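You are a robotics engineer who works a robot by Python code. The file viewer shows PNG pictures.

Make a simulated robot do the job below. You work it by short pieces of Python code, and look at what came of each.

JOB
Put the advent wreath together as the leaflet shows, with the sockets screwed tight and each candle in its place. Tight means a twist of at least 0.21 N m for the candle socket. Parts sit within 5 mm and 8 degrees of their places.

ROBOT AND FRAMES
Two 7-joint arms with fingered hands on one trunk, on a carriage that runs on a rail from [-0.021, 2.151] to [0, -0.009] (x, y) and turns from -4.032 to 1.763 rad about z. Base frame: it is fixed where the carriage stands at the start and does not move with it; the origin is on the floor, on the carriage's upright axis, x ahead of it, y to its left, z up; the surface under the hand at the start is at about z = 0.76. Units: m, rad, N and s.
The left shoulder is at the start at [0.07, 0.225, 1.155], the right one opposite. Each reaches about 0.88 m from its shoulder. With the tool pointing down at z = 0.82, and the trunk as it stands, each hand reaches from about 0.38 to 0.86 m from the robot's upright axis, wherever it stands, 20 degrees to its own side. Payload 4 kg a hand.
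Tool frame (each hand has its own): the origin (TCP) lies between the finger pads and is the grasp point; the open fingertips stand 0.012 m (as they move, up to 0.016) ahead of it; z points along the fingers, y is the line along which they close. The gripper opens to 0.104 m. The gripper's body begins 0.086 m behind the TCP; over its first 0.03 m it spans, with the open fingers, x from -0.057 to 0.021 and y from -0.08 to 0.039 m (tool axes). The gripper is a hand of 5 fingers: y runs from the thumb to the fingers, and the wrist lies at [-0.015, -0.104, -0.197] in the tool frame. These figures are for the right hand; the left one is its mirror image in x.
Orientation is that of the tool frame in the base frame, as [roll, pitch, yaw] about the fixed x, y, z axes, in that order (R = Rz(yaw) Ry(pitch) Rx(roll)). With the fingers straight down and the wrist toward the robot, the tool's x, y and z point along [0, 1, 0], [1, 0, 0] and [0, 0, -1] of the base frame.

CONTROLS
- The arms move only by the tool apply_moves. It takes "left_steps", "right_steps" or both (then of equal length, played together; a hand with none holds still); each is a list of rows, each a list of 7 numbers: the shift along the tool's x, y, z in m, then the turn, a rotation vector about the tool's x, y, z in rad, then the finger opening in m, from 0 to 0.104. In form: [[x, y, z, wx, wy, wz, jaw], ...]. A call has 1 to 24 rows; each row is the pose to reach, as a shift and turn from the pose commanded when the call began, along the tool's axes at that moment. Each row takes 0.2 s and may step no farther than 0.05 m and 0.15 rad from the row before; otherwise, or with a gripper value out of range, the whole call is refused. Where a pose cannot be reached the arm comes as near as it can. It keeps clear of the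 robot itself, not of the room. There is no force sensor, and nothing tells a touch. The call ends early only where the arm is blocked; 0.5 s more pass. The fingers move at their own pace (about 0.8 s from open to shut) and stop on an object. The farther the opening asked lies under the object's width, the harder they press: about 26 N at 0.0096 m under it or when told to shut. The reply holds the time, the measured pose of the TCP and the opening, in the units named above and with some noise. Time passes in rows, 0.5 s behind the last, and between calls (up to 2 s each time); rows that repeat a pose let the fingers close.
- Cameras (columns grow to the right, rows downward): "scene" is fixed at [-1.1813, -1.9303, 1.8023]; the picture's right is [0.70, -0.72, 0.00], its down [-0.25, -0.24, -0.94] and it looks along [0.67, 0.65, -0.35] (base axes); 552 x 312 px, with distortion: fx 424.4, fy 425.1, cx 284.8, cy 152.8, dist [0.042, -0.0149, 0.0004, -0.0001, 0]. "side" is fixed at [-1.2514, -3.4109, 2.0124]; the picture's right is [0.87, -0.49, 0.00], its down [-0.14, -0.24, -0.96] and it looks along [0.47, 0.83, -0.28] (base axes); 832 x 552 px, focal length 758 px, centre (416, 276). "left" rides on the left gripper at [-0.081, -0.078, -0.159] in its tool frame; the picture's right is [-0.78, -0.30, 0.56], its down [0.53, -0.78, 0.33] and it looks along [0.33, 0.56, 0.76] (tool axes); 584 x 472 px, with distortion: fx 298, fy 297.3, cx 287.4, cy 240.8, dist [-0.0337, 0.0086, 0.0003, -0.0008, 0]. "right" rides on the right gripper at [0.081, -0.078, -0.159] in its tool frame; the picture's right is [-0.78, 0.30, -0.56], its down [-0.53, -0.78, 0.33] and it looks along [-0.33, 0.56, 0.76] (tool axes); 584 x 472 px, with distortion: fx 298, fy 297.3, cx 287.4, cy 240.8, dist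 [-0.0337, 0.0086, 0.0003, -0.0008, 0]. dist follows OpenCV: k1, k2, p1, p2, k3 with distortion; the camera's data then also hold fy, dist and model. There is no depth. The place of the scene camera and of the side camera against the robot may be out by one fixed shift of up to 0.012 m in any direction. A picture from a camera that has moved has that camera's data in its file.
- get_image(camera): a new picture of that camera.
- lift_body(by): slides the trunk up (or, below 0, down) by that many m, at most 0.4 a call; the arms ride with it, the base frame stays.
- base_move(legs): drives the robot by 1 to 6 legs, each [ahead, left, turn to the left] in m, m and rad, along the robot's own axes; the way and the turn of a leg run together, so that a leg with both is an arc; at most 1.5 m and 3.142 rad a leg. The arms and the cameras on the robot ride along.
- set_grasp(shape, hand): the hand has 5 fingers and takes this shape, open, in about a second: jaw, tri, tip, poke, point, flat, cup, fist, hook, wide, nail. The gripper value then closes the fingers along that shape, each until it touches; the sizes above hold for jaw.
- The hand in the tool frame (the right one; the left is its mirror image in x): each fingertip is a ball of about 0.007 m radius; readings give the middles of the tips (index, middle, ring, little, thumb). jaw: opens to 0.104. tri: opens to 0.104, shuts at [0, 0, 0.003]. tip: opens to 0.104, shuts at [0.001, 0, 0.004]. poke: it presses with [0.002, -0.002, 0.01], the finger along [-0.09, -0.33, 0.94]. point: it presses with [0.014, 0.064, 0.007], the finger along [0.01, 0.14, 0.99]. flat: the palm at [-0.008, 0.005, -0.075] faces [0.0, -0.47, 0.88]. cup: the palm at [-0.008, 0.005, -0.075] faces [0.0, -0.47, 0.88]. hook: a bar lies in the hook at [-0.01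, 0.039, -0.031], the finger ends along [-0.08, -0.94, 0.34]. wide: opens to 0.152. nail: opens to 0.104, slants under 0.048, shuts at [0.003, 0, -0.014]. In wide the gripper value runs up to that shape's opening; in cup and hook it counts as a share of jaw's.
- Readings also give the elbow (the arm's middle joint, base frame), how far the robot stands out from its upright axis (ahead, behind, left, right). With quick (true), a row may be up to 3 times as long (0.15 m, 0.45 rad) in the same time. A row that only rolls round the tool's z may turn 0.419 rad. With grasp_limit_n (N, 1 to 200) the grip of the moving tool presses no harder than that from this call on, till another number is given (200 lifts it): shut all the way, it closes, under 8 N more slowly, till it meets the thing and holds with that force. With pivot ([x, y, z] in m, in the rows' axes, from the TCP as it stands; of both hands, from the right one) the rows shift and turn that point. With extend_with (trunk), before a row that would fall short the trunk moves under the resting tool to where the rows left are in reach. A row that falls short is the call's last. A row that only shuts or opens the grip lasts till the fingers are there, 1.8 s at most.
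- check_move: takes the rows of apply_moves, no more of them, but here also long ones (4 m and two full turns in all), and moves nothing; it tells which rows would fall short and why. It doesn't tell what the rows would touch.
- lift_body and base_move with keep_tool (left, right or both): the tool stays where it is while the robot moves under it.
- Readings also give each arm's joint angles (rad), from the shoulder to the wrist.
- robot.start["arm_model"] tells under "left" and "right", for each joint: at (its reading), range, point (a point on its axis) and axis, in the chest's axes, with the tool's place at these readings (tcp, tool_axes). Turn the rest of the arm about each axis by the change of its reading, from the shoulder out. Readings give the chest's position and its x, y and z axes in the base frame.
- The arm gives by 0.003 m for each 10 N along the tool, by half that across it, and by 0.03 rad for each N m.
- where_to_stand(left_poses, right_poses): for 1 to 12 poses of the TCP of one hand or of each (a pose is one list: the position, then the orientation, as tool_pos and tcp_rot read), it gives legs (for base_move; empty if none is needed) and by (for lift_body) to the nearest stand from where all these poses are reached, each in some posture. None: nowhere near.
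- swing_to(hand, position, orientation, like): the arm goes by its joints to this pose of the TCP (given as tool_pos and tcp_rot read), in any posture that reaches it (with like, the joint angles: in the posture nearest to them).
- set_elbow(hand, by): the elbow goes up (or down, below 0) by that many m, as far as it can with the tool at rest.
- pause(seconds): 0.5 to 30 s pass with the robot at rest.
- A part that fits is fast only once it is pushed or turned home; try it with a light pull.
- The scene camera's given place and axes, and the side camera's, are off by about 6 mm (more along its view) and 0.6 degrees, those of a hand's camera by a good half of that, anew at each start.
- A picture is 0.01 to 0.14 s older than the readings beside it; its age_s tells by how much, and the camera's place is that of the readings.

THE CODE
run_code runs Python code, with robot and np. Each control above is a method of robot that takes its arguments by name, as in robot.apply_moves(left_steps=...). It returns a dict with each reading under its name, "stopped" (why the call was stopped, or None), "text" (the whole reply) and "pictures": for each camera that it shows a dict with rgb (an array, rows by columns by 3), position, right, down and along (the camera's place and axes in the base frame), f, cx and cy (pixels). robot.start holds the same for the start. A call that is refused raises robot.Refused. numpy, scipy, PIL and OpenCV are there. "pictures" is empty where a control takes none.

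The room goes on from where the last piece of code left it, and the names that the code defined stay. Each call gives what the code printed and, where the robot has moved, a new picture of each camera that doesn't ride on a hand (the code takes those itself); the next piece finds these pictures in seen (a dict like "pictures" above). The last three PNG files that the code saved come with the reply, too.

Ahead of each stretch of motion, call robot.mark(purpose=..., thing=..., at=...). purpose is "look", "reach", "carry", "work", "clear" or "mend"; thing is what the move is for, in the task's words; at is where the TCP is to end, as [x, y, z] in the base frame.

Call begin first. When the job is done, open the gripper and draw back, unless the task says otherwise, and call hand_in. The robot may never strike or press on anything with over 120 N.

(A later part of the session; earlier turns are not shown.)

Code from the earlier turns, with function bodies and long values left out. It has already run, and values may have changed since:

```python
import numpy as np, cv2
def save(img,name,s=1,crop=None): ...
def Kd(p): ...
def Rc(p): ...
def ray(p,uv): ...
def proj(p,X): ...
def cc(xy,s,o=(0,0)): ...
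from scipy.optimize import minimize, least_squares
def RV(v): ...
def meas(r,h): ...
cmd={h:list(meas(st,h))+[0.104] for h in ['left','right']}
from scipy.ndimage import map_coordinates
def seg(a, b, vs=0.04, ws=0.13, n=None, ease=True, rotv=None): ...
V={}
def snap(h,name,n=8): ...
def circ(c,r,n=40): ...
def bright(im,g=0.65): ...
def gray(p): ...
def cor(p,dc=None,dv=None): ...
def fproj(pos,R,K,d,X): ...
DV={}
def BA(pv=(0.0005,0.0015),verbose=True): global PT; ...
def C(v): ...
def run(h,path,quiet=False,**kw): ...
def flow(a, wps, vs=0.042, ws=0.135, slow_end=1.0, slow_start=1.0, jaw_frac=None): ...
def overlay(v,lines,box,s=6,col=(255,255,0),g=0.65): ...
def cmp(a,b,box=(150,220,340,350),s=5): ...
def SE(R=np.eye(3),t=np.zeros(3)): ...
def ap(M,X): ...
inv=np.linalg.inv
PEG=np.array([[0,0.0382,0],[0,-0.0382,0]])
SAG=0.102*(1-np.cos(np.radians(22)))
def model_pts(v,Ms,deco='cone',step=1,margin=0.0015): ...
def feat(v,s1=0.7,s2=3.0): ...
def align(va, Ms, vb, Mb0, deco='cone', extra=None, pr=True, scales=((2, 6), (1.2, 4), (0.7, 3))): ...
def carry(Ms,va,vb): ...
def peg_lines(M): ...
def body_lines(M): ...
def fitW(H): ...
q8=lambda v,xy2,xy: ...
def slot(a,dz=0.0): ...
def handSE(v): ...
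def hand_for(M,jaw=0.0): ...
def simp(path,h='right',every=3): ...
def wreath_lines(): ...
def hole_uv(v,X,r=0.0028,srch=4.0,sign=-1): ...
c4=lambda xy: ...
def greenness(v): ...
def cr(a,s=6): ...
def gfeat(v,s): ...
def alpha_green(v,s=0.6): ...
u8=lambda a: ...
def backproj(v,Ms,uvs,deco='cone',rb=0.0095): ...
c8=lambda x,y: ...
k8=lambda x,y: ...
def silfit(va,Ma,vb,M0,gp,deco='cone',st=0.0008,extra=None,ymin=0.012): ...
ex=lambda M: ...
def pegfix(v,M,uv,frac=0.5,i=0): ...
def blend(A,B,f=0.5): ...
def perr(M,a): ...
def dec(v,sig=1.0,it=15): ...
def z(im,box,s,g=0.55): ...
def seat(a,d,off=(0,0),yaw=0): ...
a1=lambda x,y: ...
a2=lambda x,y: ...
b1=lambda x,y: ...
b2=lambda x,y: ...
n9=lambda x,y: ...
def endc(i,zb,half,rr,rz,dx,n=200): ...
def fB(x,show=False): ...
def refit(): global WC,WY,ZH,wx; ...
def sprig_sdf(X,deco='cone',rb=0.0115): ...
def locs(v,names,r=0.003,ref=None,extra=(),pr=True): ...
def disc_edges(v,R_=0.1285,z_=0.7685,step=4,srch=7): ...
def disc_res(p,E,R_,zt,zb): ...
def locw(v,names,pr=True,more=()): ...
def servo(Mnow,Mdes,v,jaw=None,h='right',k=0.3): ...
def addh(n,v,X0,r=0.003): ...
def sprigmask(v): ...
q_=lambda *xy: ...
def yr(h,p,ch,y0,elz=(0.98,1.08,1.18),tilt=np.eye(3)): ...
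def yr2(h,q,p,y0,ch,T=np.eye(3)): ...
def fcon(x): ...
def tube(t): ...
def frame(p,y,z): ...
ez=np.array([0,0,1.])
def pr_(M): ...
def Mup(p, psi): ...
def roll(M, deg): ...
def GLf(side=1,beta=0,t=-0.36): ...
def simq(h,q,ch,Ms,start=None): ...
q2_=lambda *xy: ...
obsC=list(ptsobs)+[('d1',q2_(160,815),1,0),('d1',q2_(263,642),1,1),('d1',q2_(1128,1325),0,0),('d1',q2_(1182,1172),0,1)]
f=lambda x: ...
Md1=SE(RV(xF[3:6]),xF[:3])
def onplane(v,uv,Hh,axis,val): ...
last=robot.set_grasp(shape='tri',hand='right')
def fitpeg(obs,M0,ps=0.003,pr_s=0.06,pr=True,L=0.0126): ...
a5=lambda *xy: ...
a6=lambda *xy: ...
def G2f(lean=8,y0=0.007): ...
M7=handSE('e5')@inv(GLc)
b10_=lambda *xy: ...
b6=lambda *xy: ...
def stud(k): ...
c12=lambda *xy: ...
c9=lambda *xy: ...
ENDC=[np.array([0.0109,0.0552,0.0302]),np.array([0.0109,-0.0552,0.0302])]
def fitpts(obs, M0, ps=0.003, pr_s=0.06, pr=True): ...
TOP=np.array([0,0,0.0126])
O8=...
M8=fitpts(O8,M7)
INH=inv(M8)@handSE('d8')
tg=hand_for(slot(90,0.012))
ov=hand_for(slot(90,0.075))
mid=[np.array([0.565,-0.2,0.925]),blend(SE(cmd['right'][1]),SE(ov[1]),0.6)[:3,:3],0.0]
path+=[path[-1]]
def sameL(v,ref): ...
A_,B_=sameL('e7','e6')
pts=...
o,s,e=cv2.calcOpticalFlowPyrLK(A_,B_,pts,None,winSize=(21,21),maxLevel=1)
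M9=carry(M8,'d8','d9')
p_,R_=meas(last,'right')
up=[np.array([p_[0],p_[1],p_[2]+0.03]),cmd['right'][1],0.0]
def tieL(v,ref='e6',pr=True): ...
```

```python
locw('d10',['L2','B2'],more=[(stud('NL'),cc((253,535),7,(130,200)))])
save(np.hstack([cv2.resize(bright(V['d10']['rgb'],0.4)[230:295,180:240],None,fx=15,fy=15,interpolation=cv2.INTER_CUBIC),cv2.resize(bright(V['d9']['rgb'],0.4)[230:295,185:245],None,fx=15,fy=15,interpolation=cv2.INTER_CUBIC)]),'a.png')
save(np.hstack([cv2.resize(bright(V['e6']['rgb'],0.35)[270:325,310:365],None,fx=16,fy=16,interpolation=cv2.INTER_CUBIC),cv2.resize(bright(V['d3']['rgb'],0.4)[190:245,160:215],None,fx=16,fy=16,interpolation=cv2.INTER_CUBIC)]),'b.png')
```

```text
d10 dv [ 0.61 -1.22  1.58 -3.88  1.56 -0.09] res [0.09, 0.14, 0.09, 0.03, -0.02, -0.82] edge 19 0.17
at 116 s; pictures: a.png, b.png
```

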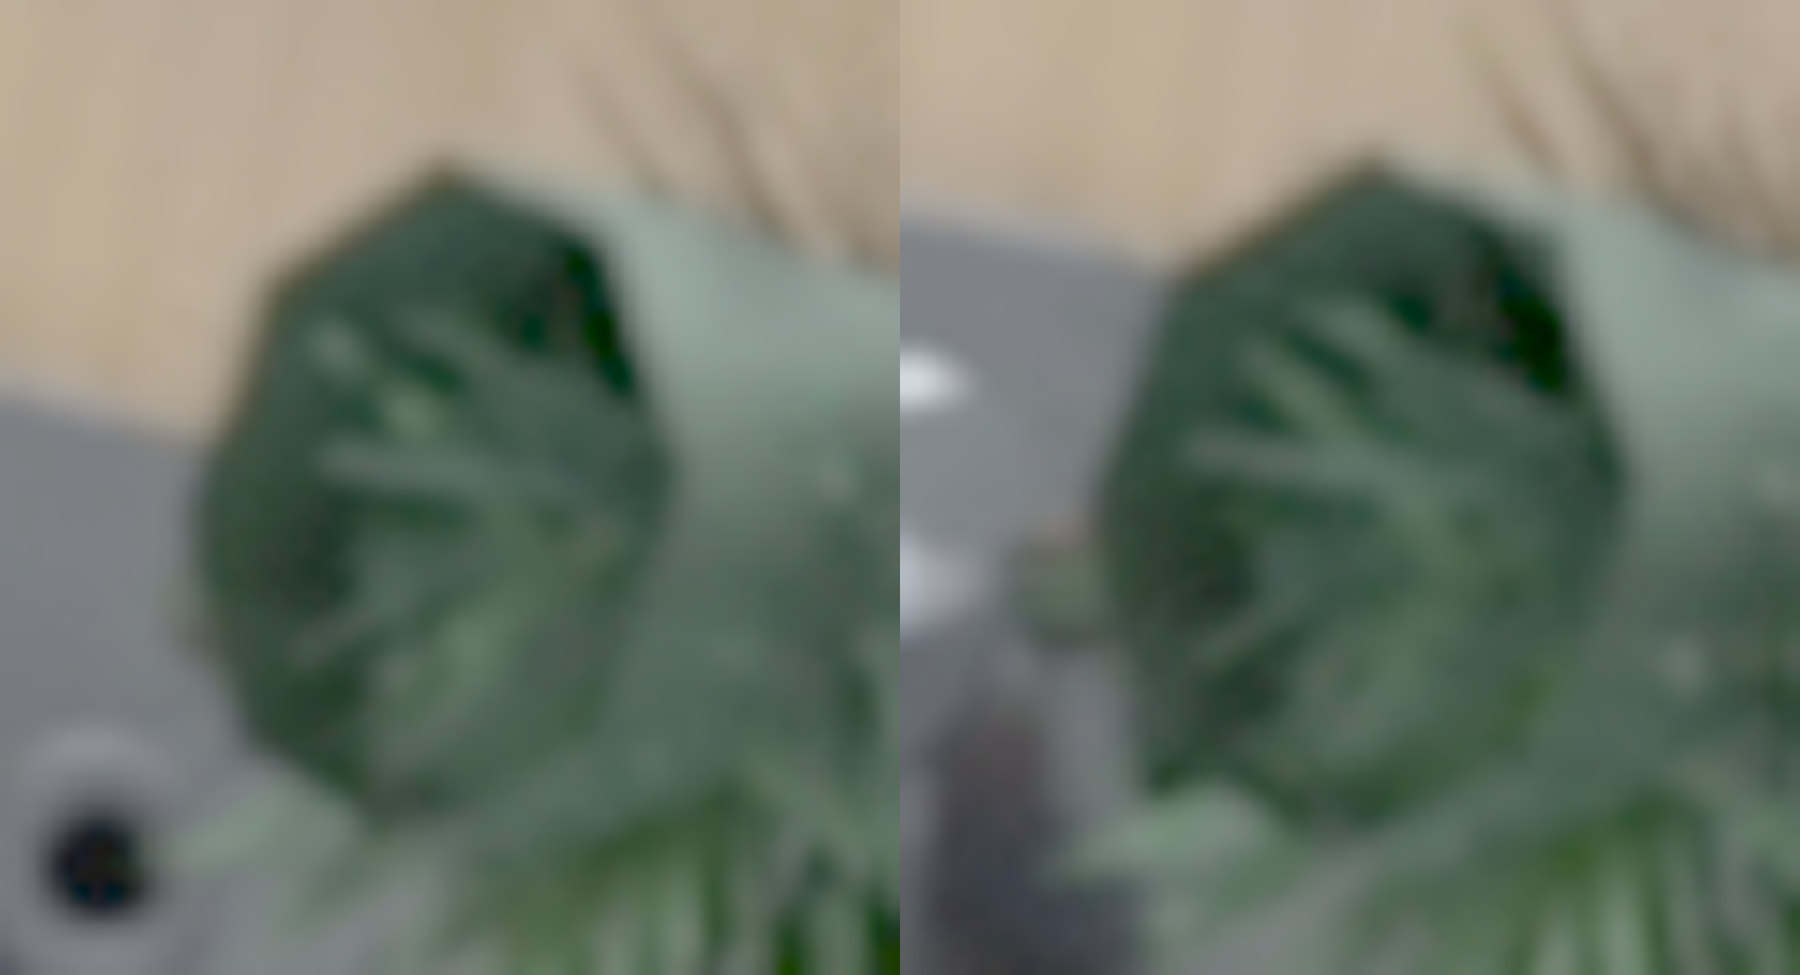

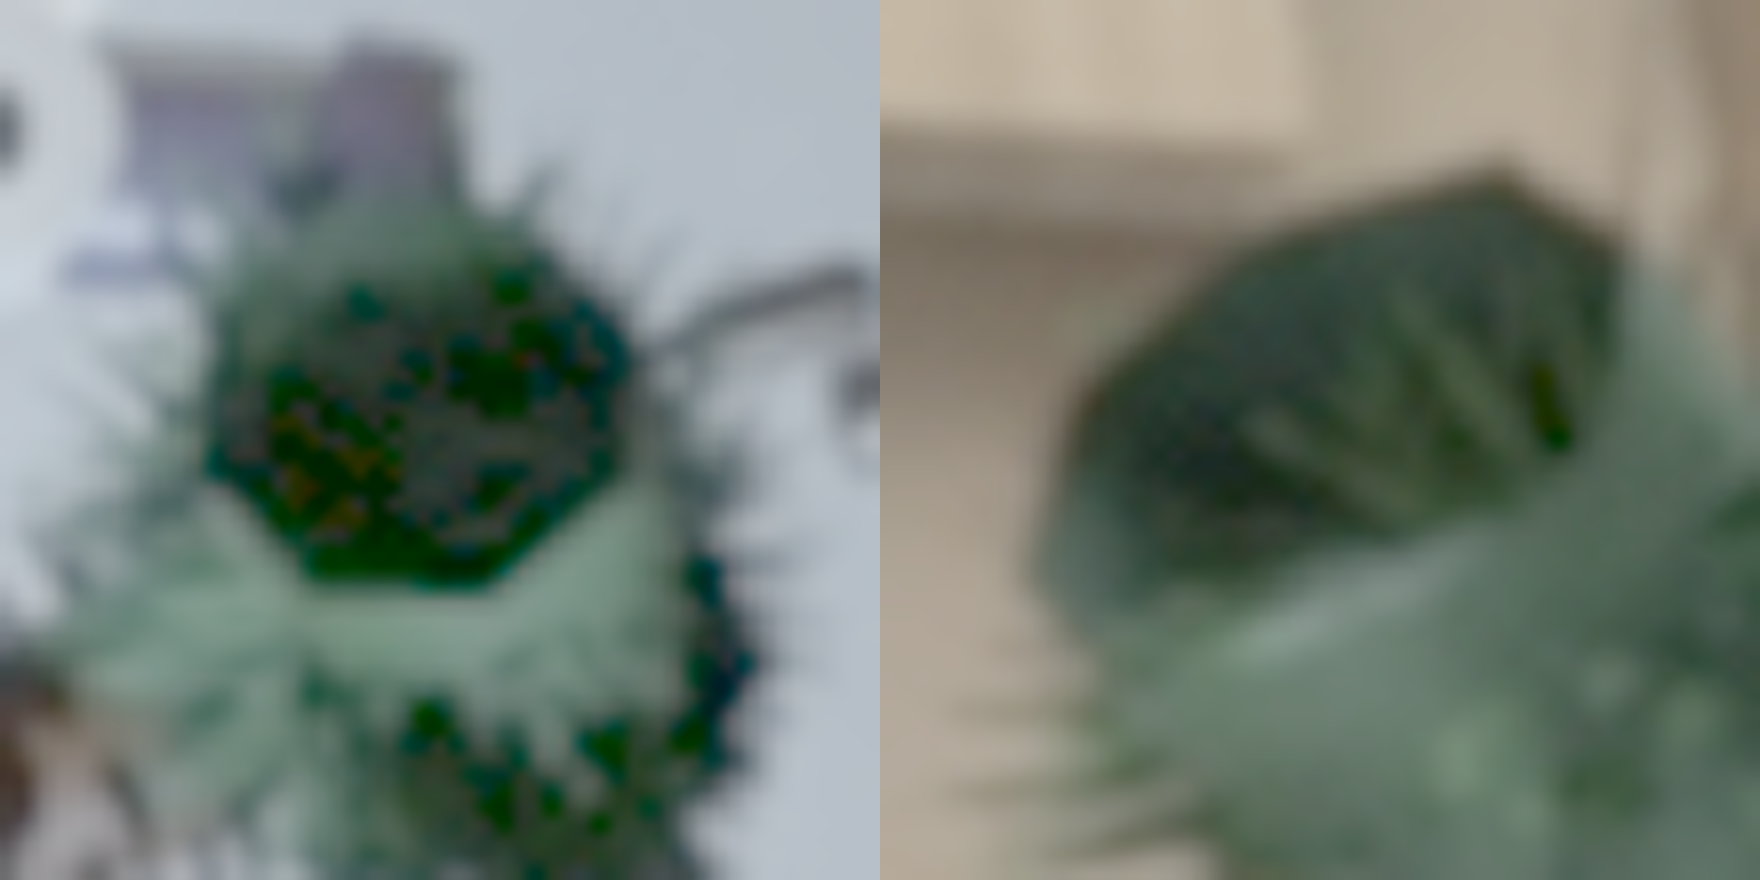

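```python
def octv(i,k,r=0.0108,t=0.545):
    s=1 if i==0 else -1;n=np.array([np.cos(t),-s*np.sin(t),0]);a=np.radians(45*k)
    return ENDC[i]+r*(np.cos(a)*ez+np.sin(a)*n)   # k=0 top, 2 concave side, 4 bottom, 6 convex side
f15=lambda *xy:cc(xy,15,(180,230));g15=lambda *xy:cc(xy,15,(275,75));h16=lambda *xy:cc(xy,16,(310,270))
Mg=carry(M8,'d8','d10');Mg=Mg@SE(np.eye(3),np.array([0,0.007,0.031]))@SE(RV(np.array([-0.6,0,0])))@SE(np.eye(3),-np.array([0,0.007,0.031]))
vs10={0:(678,470),1:(605,745),2:(385,832),3:(245,745),4:(197,520),5:(268,292),6:(447,162),7:(608,232)}
for r in (0.0104,0.0108,0.0112):
    O10=[('e8',g15(592,500),PEG[1],.6),('e8',g15(488,612),PEG[1]+TOP,.6),('e8',g15(900,988),PEG[0],.6),('e8',g15(815,1050),PEG[0]+TOP,.8),('e8',g15(205,562),ENDC[1],.8)]+[('d10',f15(*xy),octv(1,k,r),.6 if k not in(1,2) else 1.2) for k,xy in vs10.items()]
    M10=fitpts(O10,Mg,ps=0.005,pr_s=0.2)
    print(np.round(ap(inv(M10)@handSE('d10'),V['d10']['tips'][[0,1,4]])*1000,1).tolist(),'peg px',(proj(C('d10'),ap(M10,PEG[1]))[0]-[180,230]+.5)*15);perr(M10,90)
print('e6 check',[np.round((proj(C('e6'),ap(M8,octv(1,k)))[0]-[310,270]+.5)*16).tolist() for k in range(8)])
```

```text
fit d [ 2.3 -1.1  1.1] [8.2 4.1 3.3] res [ 0.5  1.8 -0.  -0.3  0.1 -0.8 -0.8  0.7 -0.1 -0.3  0.7  0.1 -0.3 -1.3  1.7 -0.   0.1 -0.3 -1.  -0.2 -0.3 -0.7 -1.   0.8  0.6  1. ] peg sd [1.23 0.51 0.72 0.45 0.51 0.38]
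[[-27.3, 0.8, 24.8], [-26.4, 15.7, 33.4], [18.8, 8.3, 26.3]] peg px [218.1004 589.2649]
[[15.5, -28.3, 46.5], [14.2, -24.5, 70.1]] [-18.   -3.   -0.4]
fit d [ 2.5 -0.8  1.2] [8.5 4.6 3. ] res [ 0.9  2.3  0.4 -0.  -0.  -0.5 -1.   0.9  0.2 -0.3  1.4  0.4 -0.1 -0.7  1.5  0.7 -0.7  0.7 -1.8 -0.1 -0.6 -1.4 -0.7 -0.3  1.3  0.3] peg sd [1.21 0.54 0.72 0.46 0.54 0.4 ]
[[-27.5, 0.3, 24.4], [-26.8, 15.2, 33.0], [18.5, 8.0, 26.3]] peg px [226.4894 590.0871]
[[15.6, -27.8, 46.6], [14.0, -24.1, 69.8]] [-17.7  -2.6  -0.9]
fit d [ 2.7 -0.5  1.2] [8.6 5.1 2.7] res [ 1.4  2.6  0.7  0.2 -0.1 -0.3 -1.1  0.9  0.6 -0.3  2.2  0.8 -0.  -0.   1.2  1.6 -1.5  1.8 -2.5  0.1 -0.9 -2.1 -0.4 -1.3  2.1 -0.4] peg sd [1.22 0.6  0.74 0.49 0.6  0.45]
[[-27.7, -0.2, 24.2], [-27.1, 14.8, 32.7], [18.3, 7.9, 26.4]] peg px [233.2396 591.8084]
[[15.9, -27.3, 46.6], [13.8, -23.8, 69.6]] [-17.5  -2.2  -1.3]
e6 check [[222.0, 525.0], [221.0, 362.0], [340.0, 238.0], [514.0, 220.0], [647.0, 320.0], [658.0, 487.0], [535.0, 620.0], [351.0, 634.0]]
at 116 s; pictures: none, as the robot has not moved
```

```python
def mod_pt(spec,m):
    if spec[0]=='p': return PEG[spec[1]]+np.array([0,0,0.0126*spec[2]])
    s=1 if spec[1]==0 else -1;c=np.array([m[0],s*m[1],m[2]])
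    if spec[0]=='e': return c
    n=np.array([np.cos(m[4]),-s*np.sin(m[4]),0]);a=np.radians(45*spec[2]);return c+m[3]*(np.cos(a)*ez+np.sin(a)*n)
MOM={'8':dict(M=M8,obs=[('e6',c12(1408,977),('p',1,0),.5),('e6',c12(1240,1045),('p',1,1),.5),('e6',c12(1252,940),('p',0,0),.5),('d8',c9(350,628),('e',1),.8)]+[('e6',h16(*xy),('o',1,k),.6) for k,xy in {0:(205,475),7:(305,590),6:(490,595),5:(625,470),4:(632,320)}.items()]+[('e6',h16(418,395),('e',1),.8)],grip='d8'),
 '10':dict(M=M10,obs=[('e8',g15(592,500),('p',1,0),.5),('e8',g15(488,612),('p',1,1),.6),('e8',g15(900,988),('p',0,0),.5),('e8',g15(815,1050),('p',0,1),.8),('e8',g15(205,562),('e',1),.8),('d10',f15(226,597),('p',1,0),1.0)]+[('d10',f15(*xy),('o',1,k),.6 if k not in(1,2) else 1.2) for k,xy in vs10.items()],grip='d10'),
 '1':dict(M=Md1,obs=[(v,uv,('p',i,tp_),.7) for v,uv,i,tp_ in obsC]+[('c5',q_(797,152),('e',0),.8),('c5',q_(1066,1530),('e',1),.8),('d1',q2_(1509,1032),('e',0),1.),('d1',q2_(222,222),('e',1),1.2)],grip=None)}
m0=np.array([0.0115,0.0548,0.0305,0.0103,0.54,-0.003,0.031,0.0225,0.0]);ms=np.array([.002,.002,.002,.001,.06,.003,.002,.003,.001])
def joint(MOM,m0=m0,ms=ms,pr=True):
    ks=list(MOM);cen=np.array([0,0,0.03]);pose=lambda M0,x:M0@SE(np.eye(3),cen+x[:3])@SE(RV(x[3:]))@SE(np.eye(3),-cen)
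    def f(x,parts=False):
        m=x[:9];out={}
        for j,k in enumerate(ks):
            D=MOM[k];M=pose(D['M'],x[9+6*j:15+6*j]);e=[]
            for ob in D['obs']:
                v,uv,sp,s=ob[:4];Tm=ob[4] if len(ob)>4 else np.eye(4);e+=list((proj(C(v),ap(Tm@M,mod_pt(sp,m)))[0]-uv)/s)
            if D['grip']:
                t=ap(inv(M)@handSE(D['grip']),V[D['grip']]['tips'][[0,1,4]]);e+=list((np.hypot(t[:,0]-m[5],t[:,2]-m[6])-m[7]-np.array([0,0,m[8]]))/0.0006)
            out[k]=np.array(e)
        if parts: return out
        return np.r_[np.concatenate(list(out.values())),(m-m0)/ms,x[9:]/np.tile([.01]*3+[.3]*3,len(ks))]
    o=least_squares(f,np.r_[m0,np.zeros(6*len(ks))],x_scale=1e-3,loss='soft_l1',f_scale=1.5);cov=inv(o.jac.T@o.jac);Ms={}
    for j,k in enumerate(ks):
        x=o.x[9+6*j:15+6*j];M=pose(MOM[k]['M'],x);Ms[k]=M
        Jp=np.array([(ap(inv(M)@pose(MOM[k]['M'],x+1e-6*e),PEG)-PEG).ravel()/1e-6 for e in np.eye(6)]).T
        if pr: print(k,'res',np.round(f(o.x,True)[k],1).tolist(),'peg sd',np.round(np.sqrt(np.diag(Jp@cov[9+6*j:15+6*j,9+6*j:15+6*j]@Jp.T))*1e3,2))
    if pr: print('model',np.round(o.x[:9],4))
    return Ms,o.x[:9]
Ms,mS=joint(MOM);M10=Ms['10'];perr(M10,90)
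print(np.round(ap(inv(M10)@handSE('d10'),V['d10']['tips'])*1000,1).tolist());print(np.round(ap(inv(Ms['8'])@handSE('d8'),V['d8']['tips'])*1000,1).tolist())
INH=inv(handSE('d10'))@M10
tg=hand_for(slot(90,0.010));print(tg[0],np.round(tg[1],2));perr(SE(tg[1],tg[0])@INH,90)
Hs=SE(*hand_for(slot(90,-0.013))[1::-1])
for k in ('NL','FL','C','NR'): print(k,np.round(ap(inv(Hs),stud(k))*1000))
print('bow',np.round(ap(inv(Hs)@slot(180,-0.013),[-SAG,0,0.075])*1000),'cam',ap(Hs,[0.081,-0.078,-0.159]))
```

```text
8 res [-0.1, 0.2, -2.4, 0.5, 0.6, -0.0, -0.9, 4.3, -0.2, 0.5, 1.4, 0.5, 0.7, -0.1, 0.1, 0.7, -0.4, -0.5, -0.2, 0.2, 0.1, -0.4, -0.6] peg sd [0.47 0.68 0.53 0.31 0.68 0.27]
10 res [0.9, 1.6, 0.1, -1.0, -0.2, -0.5, -1.1, 0.8, -0.2, -0.3, -1.2, 0.1, 0.4, 0.4, -0.5, -1.1, 1.5, 0.1, 0.2, -0.2, -0.7, -0.3, 0.1, -0.9, -0.7, 0.6, 0.6, 1.0, 0.8, -0.3, 0.5] peg sd [0.74 0.48 0.63 0.45 0.48 0.39]
1 res [-1.4, 0.5, -0.4, 0.5, -0.2, 1.5, 0.7, 0.0, -0.7, 0.5, -0.0, 0.4, 0.1, 2.4, 1.0, 0.6, -0.4, -0.0, -0.5, 0.3, 0.2, 0.4, 0.8, -0.0] peg sd [0.76 0.19 0.26 0.8  0.19 0.22]
model [ 0.0101  0.0551  0.031   0.0105  0.5371 -0.0048  0.0282  0.0229 -0.0001]
[[15.4, -28.1, 46.8], [14.6, -24.6, 69.7]] [-17.4  -2.2  -0.3]
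[[-27.8, 1.1, 24.4], [-27.0, 16.1, 32.9], [-0.8, -0.4, 100.8], [0.1, 7.8, 110.9], [18.3, 8.4, 26.5]]
[[-27.3, -2.9, 32.3], [-27.1, 15.1, 32.3], [1.5, 30.0, 100.1], [1.1, 40.6, 105.0], [17.6, 7.2, 29.6]]
[ 0.5489 -0.3248  0.8226] [[-0.85  0.27  0.45]
 [ 0.27  0.96 -0.07]
 [-0.45  0.06 -0.89]]
[[0.0, 0.0, 10.0], [0.0, 0.0, 10.0]] [ 0. -0.  0.]
NL [ 51. -28. -74.]
FL [-77. -30.  -9.]
C [ -24. -100.  -66.]
NR [  50. -172.  -83.]
bow [ 76. -99. -94.] cam [ 0.3873 -0.3668  0.8999]
at 116 s; pictures: none, as the robot has not moved
```

```python
ov=hand_for(slot(90,0.055));tg=hand_for(slot(90,0.008))
assert np.allclose(SE(tg[1],tg[0])@INH,slot(90,0.008),atol=1e-6) and np.allclose(handSE('d10')@INH,M10,atol=1e-6)
robot.mark(purpose='carry',thing='pine cone sprig to the left slot',at=[float(x) for x in hand_for(slot(90,-0.013))[0]])
path=seg(cmd['right'],ov,ws=0.11)+seg(ov,tg,n=4);o=simp(path)
run('right',path,grasp_limit_n=16)
snap('right','d11',12);snap('left','e9',12);print(V['d11']['tips'],last['right_finger_gap']);tieL('e9')
locw('d11',['B2'])
M11=carry(M10,'d10','d11');perr(M11,90)
save(overlay('d11',peg_lines(M11)+wreath_lines()+[ap(M11,np.array([mod_pt(('o',1,k),mS) for k in range(9)]))],(0,100,420,472),4),'a.png')
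save(overlay('e9',peg_lines(M11)+[circ(PT[n],0.0027,20) for n in ('L1','L2')],(320,85,400,170),20,g=0.5),'b.png')
save(cmp('d10','d11',(160,220,340,350),5),'c.png')
```

```text
0 [-0.61  1.15  0.41  1.76  1.74 -0.91 -1.27] [ 0.17 -0.51  1.12] 0.0000 m 0.54
3 [-0.65  1.04  0.45  1.86  1.59 -0.73 -1.36] [ 0.14 -0.5   1.09] 0.0000 m 0.50
6 [-0.59  1.01  0.33  1.79  1.59 -0.68 -1.44] [ 0.14 -0.5   1.08] 0.0000 m 0.57
7 [-0.57  1.    0.3   1.77  1.6  -0.67 -1.46] [ 0.14 -0.49  1.07] 0.0000 m 0.59
right pos [ 0.5502 -0.3252  0.8203] err mm [ 1.3 -0.4 -0.3] rot err [-0.001 -0.001  0.001] gap 0.029 q [-0.562, 0.998, 0.297, 1.766, 1.592, -0.674, -1.459]
[[ 0.0086  0.0182  0.005 ]
 [-0.0086  0.0176  0.0042]
 [-0.025  -0.0043 -0.0653]
 [-0.0369 -0.0048 -0.0706]
 [ 0.0007 -0.0278  0.0037]] 0.029
e9 n 12 d [-0.09  0.05  0.35  0.05  0.41 -0.32] rms 0.06
d11 dv [-0.36 -0.92 -0.63 -0.19 -0.24  1.55] res [-0.26, 0.02] edge 14 0.31
[[1.0, -0.1, 7.3], [0.8, -0.1, 7.3]] [ 0.   0.  -0.1]
at 118 s; pictures: scene, side, a.png, b.png, c.png
```

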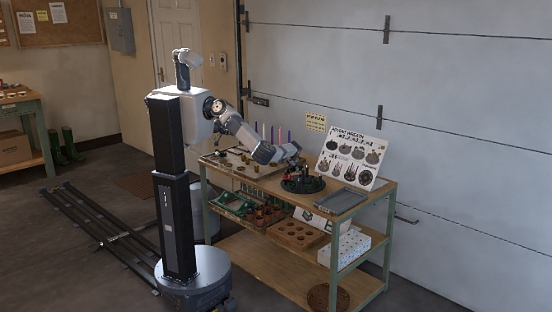

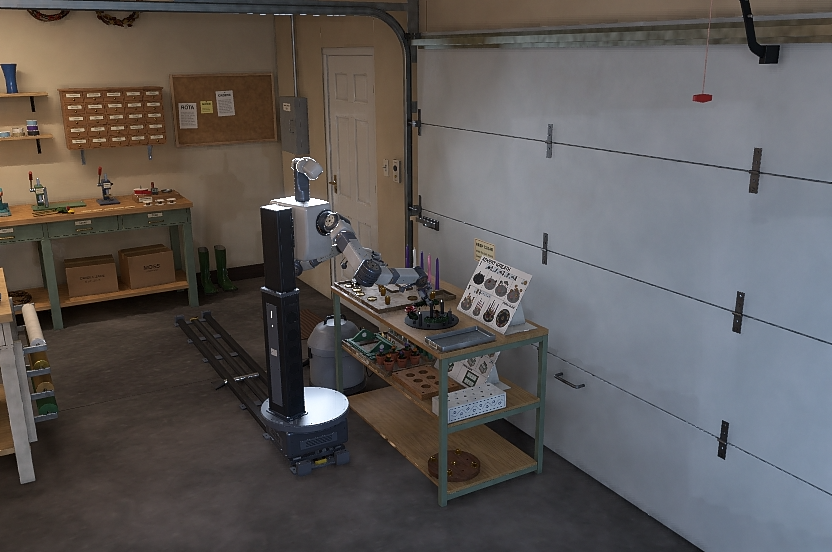

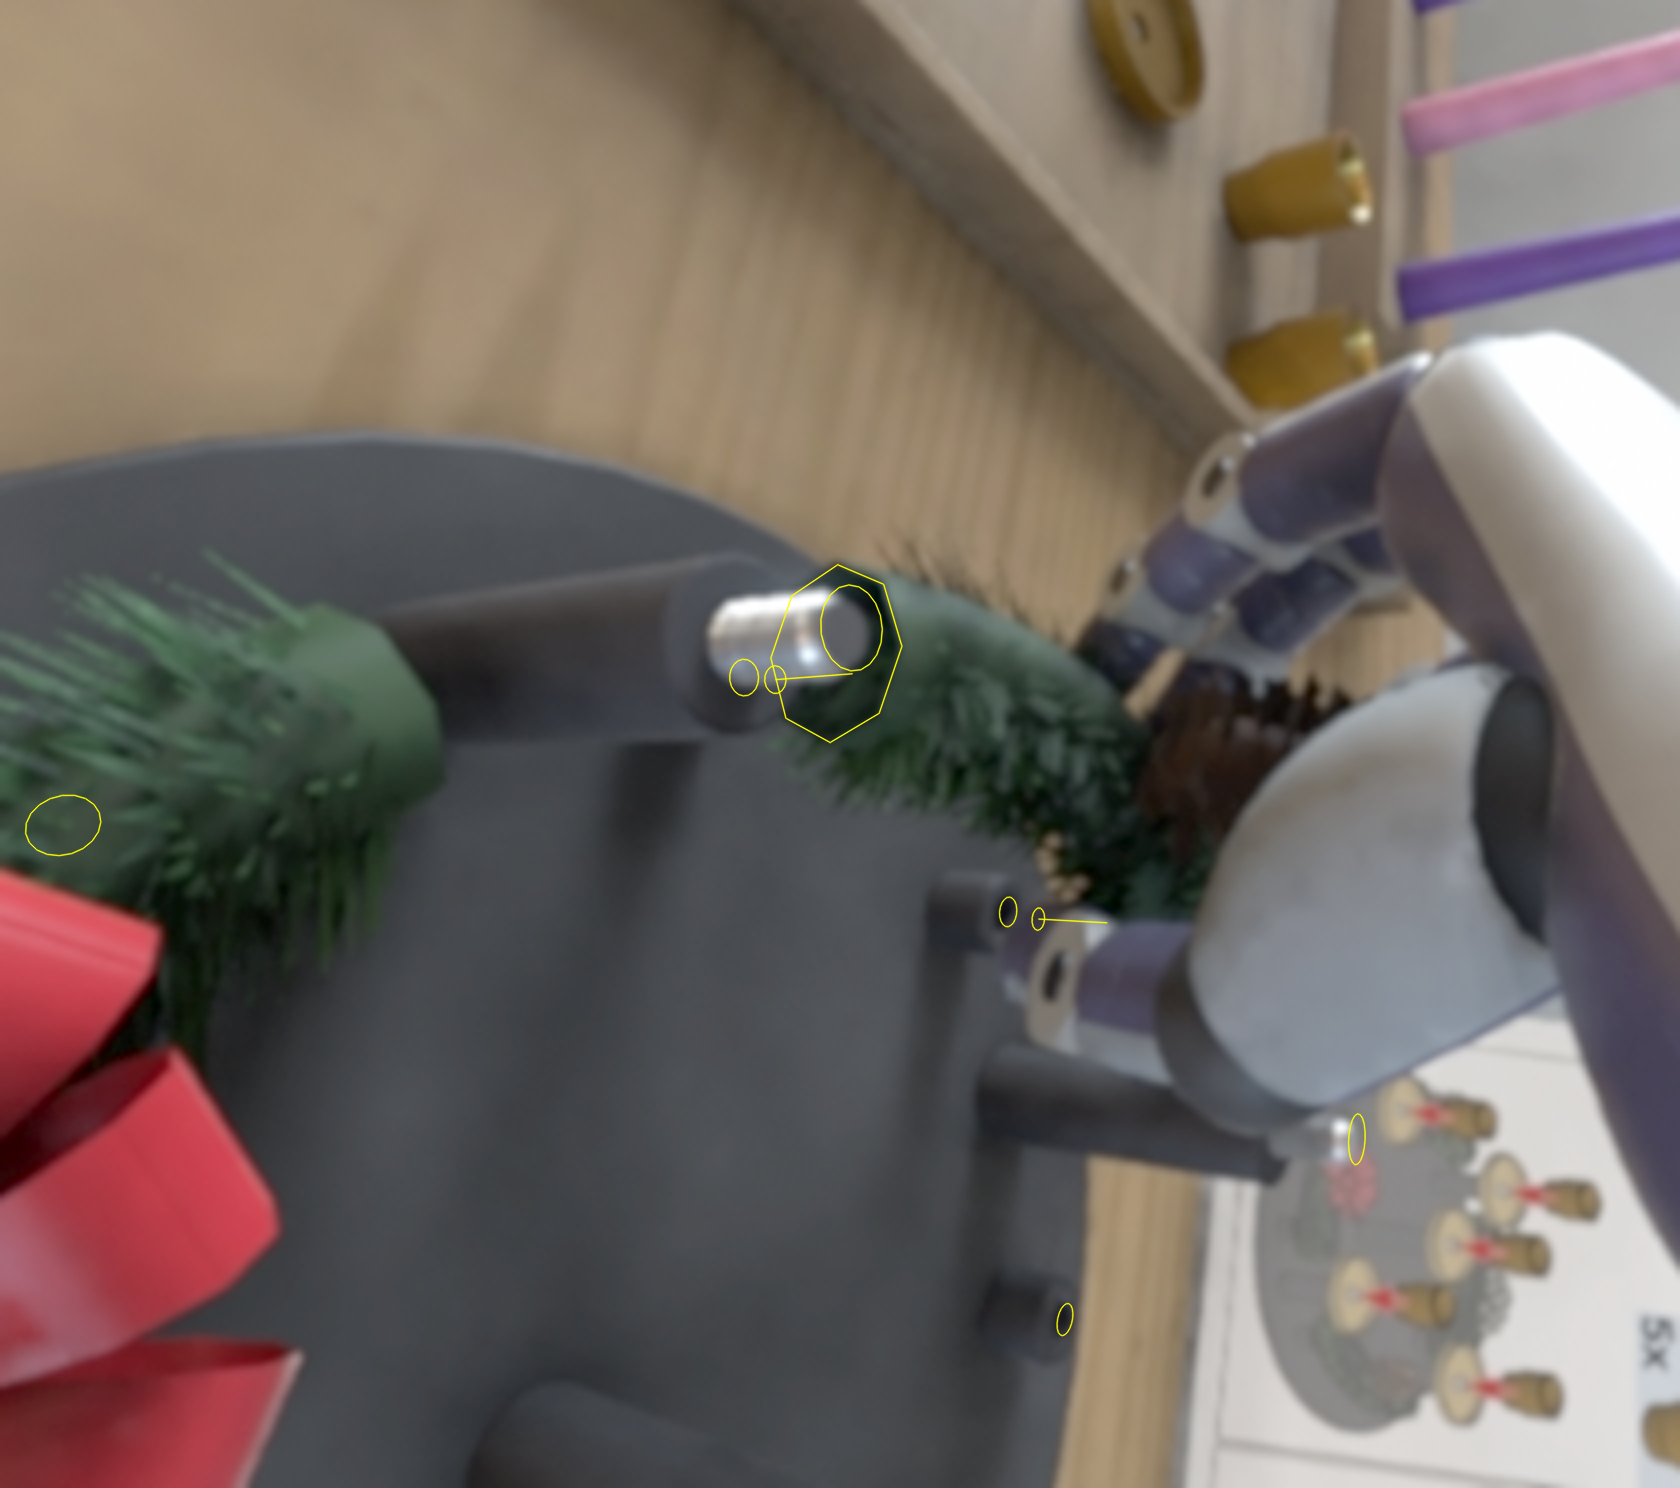

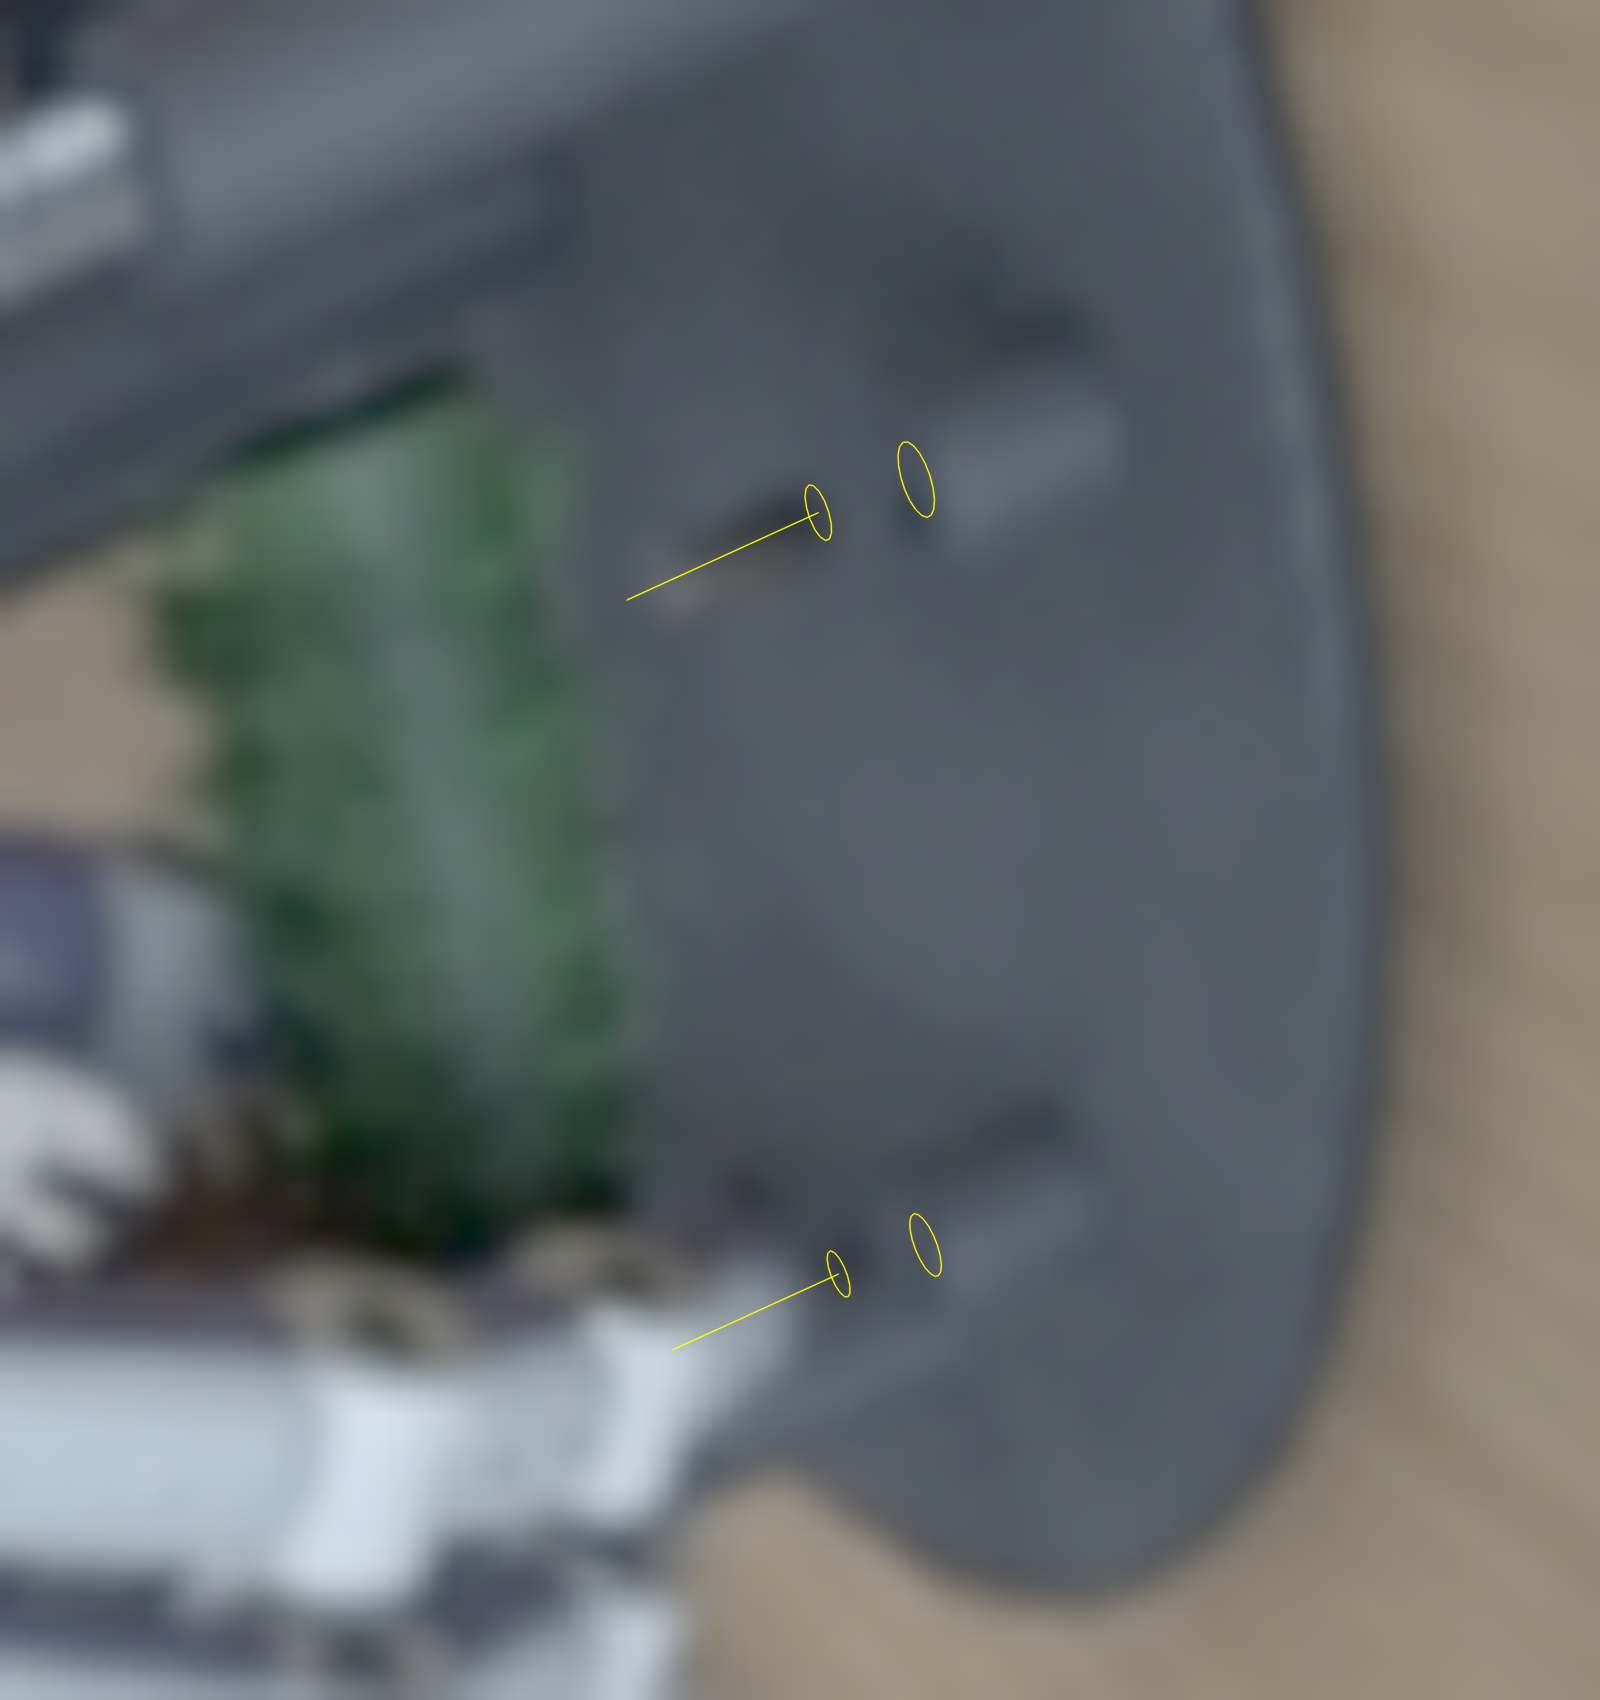

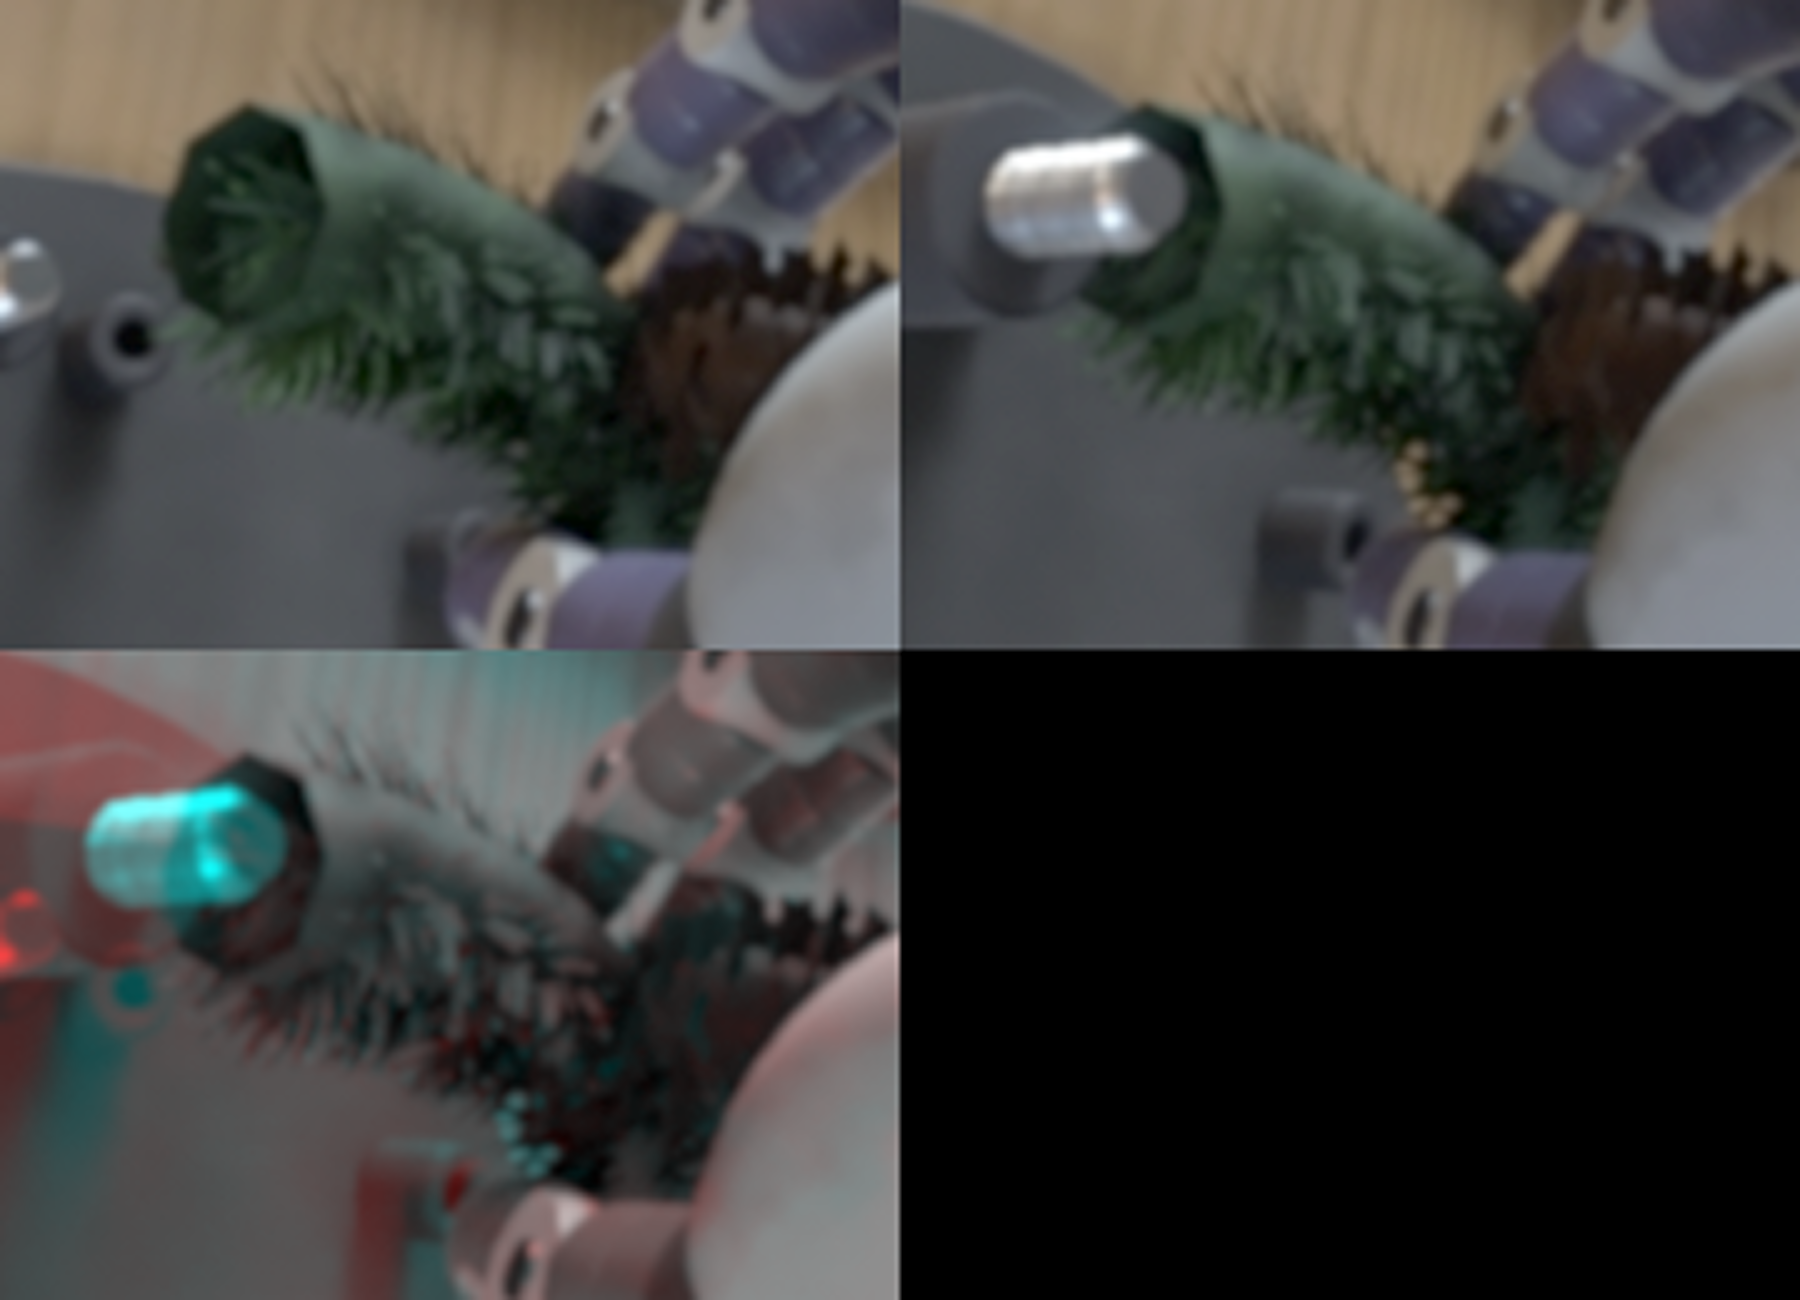

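```python
import matplotlib;matplotlib.use('Agg');import matplotlib.pyplot as plt
def prof(v,X0,z0,z1,w=0.012):
    p=C(v);d=np.array(X0)-p['position'];d[2]=0;d/=np.linalg.norm(d);n=np.cross(ez,d);ss=np.linspace(-w,w,97);G=V[v]['rgb'].astype(np.float32)
    out=[]
    for zz in np.linspace(z0,z1,9):
        u=proj(p,np.array([X0[0],X0[1],zz])+ss[:,None]*n);out.append(np.stack([map_coordinates(G[...,c],u.T[::-1],order=3) for c in range(3)],1))
    return ss*1000,np.mean(out,0),n
locw('d11',['B2'],more=[(stud('NL'),cc((843,629),4,(0,100))),(PT['L1'],cc((1355-900,537),5,(160,220)))])
M11=carry(M10,'d10','d11');perr(M11,90)
fig,ax=plt.subplots(2,2,figsize=(14,9))
for j,n in enumerate(('L2','L1')):
    s,P_,nn=prof('e9',PT[n],0.769,0.778,0.014);ax[0,j].plot(s,P_);ax[0,j].grid()
    s,P_,nn=prof('e9',PT[n],0.790,0.798,0.014);ax[1,j].plot(s,P_);ax[1,j].grid();print(n,nn@slot(90)[:3,:3],[(ap(M11,g)-PT[n])@nn*1000 for g in PEG])
plt.savefig('a.png')
```

```text
Traceback (most recent call last):
  File "code112", line 2, in <module>
    import matplotlib;matplotlib.use('Agg');import matplotlib.pyplot as plt
    ^^^^^^^^^^^^^^^^^
ModuleNotFoundError: No module named 'matplotlib'
at 118 s; pictures: none, as the robot has not moved
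```

```python
def plot(x,Ys,W=800,H=400,step=2):
    im=np.full((H,W,3),255,np.uint8);Ys=np.atleast_2d(np.array(Ys).T);lo,hi=Ys.min(),Ys.max()+1e-9
    fx=lambda t:(t-x[0])/(x[-1]-x[0])*(W-1)
    for t in np.arange(np.ceil(x[0]/step)*step,x[-1],step):
        cv2.line(im,(int(fx(t)),0),(int(fx(t)),H),(120,120,120) if abs(t)<1e-6 else (220,220,220),1);cv2.putText(im,'%g'%t,(int(fx(t))+2,H-5),0,0.45,(0,0,0),1)
    for y,c in zip(Ys,[(255,0,0),(0,160,0),(0,0,255)]): cv2.polylines(im,[np.c_[fx(x),(H-25)-(y-lo)/(hi-lo)*(H-35)].astype(np.int32)],False,c,2,cv2.LINE_AA)
    cv2.putText(im,'%.0f..%.0f'%(lo,hi),(5,15),0,0.5,(0,0,0),1);return im
def prof(v,X0,z0,z1,w=0.012):
    p=C(v);d=np.array(X0)-p['position'];d[2]=0;d/=np.linalg.norm(d);n=np.cross(ez,d);ss=np.linspace(-w,w,97);G=V[v]['rgb'].astype(np.float32)
    out=[]
    for zz in np.linspace(z0,z1,9):
        u=proj(p,np.array([X0[0],X0[1],zz])+ss[:,None]*n);out.append(np.stack([map_coordinates(G[...,c],u.T[::-1],order=3) for c in range(3)],1))
    return ss*1000,np.mean(out,0),n
locw('d11',['B2'],more=[(stud('NL'),cc((843,629),4,(0,100))),(PT['L1'],cc((1355-900,537),5,(160,220)))])
M11=carry(M10,'d10','d11');perr(M11,90);ims=[]
for j,n in enumerate(('L2','L1')):
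    s,P_,nn=prof('e9',PT[n],0.769,0.778,0.014);a=plot(s,P_)
    s,P_,nn=prof('e9',PT[n],0.790,0.798 if j==0 else 0.791,0.014);ims.append(np.vstack([a,plot(s,P_)]));print(n,nn@slot(90)[:3,:3],[(ap(M11,g)-PT[n])@nn*1000 for g in PEG])
s,P_,nn=prof('e9',stud('NL'),0.80,0.82,0.014);a=plot(s,P_);s,P_,nn=prof('e9',stud('NL'),0.831,0.838,0.014)
save(np.vstack([np.hstack(ims),np.hstack([a,plot(s,P_)])]),'a.png')
```

```text
d11 dv [-0.54 -1.11 -0.35 -1.75  1.68  2.16] res [-0.49, -0.11, -0.06, -0.08, 0.66, 0.36] edge 14 0.16
[[0.9, 0.2, 7.4], [0.6, 0.2, 7.2]] [ 0.1  0.1 -0.2]
L2 [-0.6864  0.7272  0.    ] [np.float64(55.03189871100871), np.float64(-0.348717750439495)]
L1 [-0.763   0.6464  0.    ] [np.float64(-0.5321023730591762), np.float64(-49.71820563211581)]
at 118 s; pictures: a.png
```

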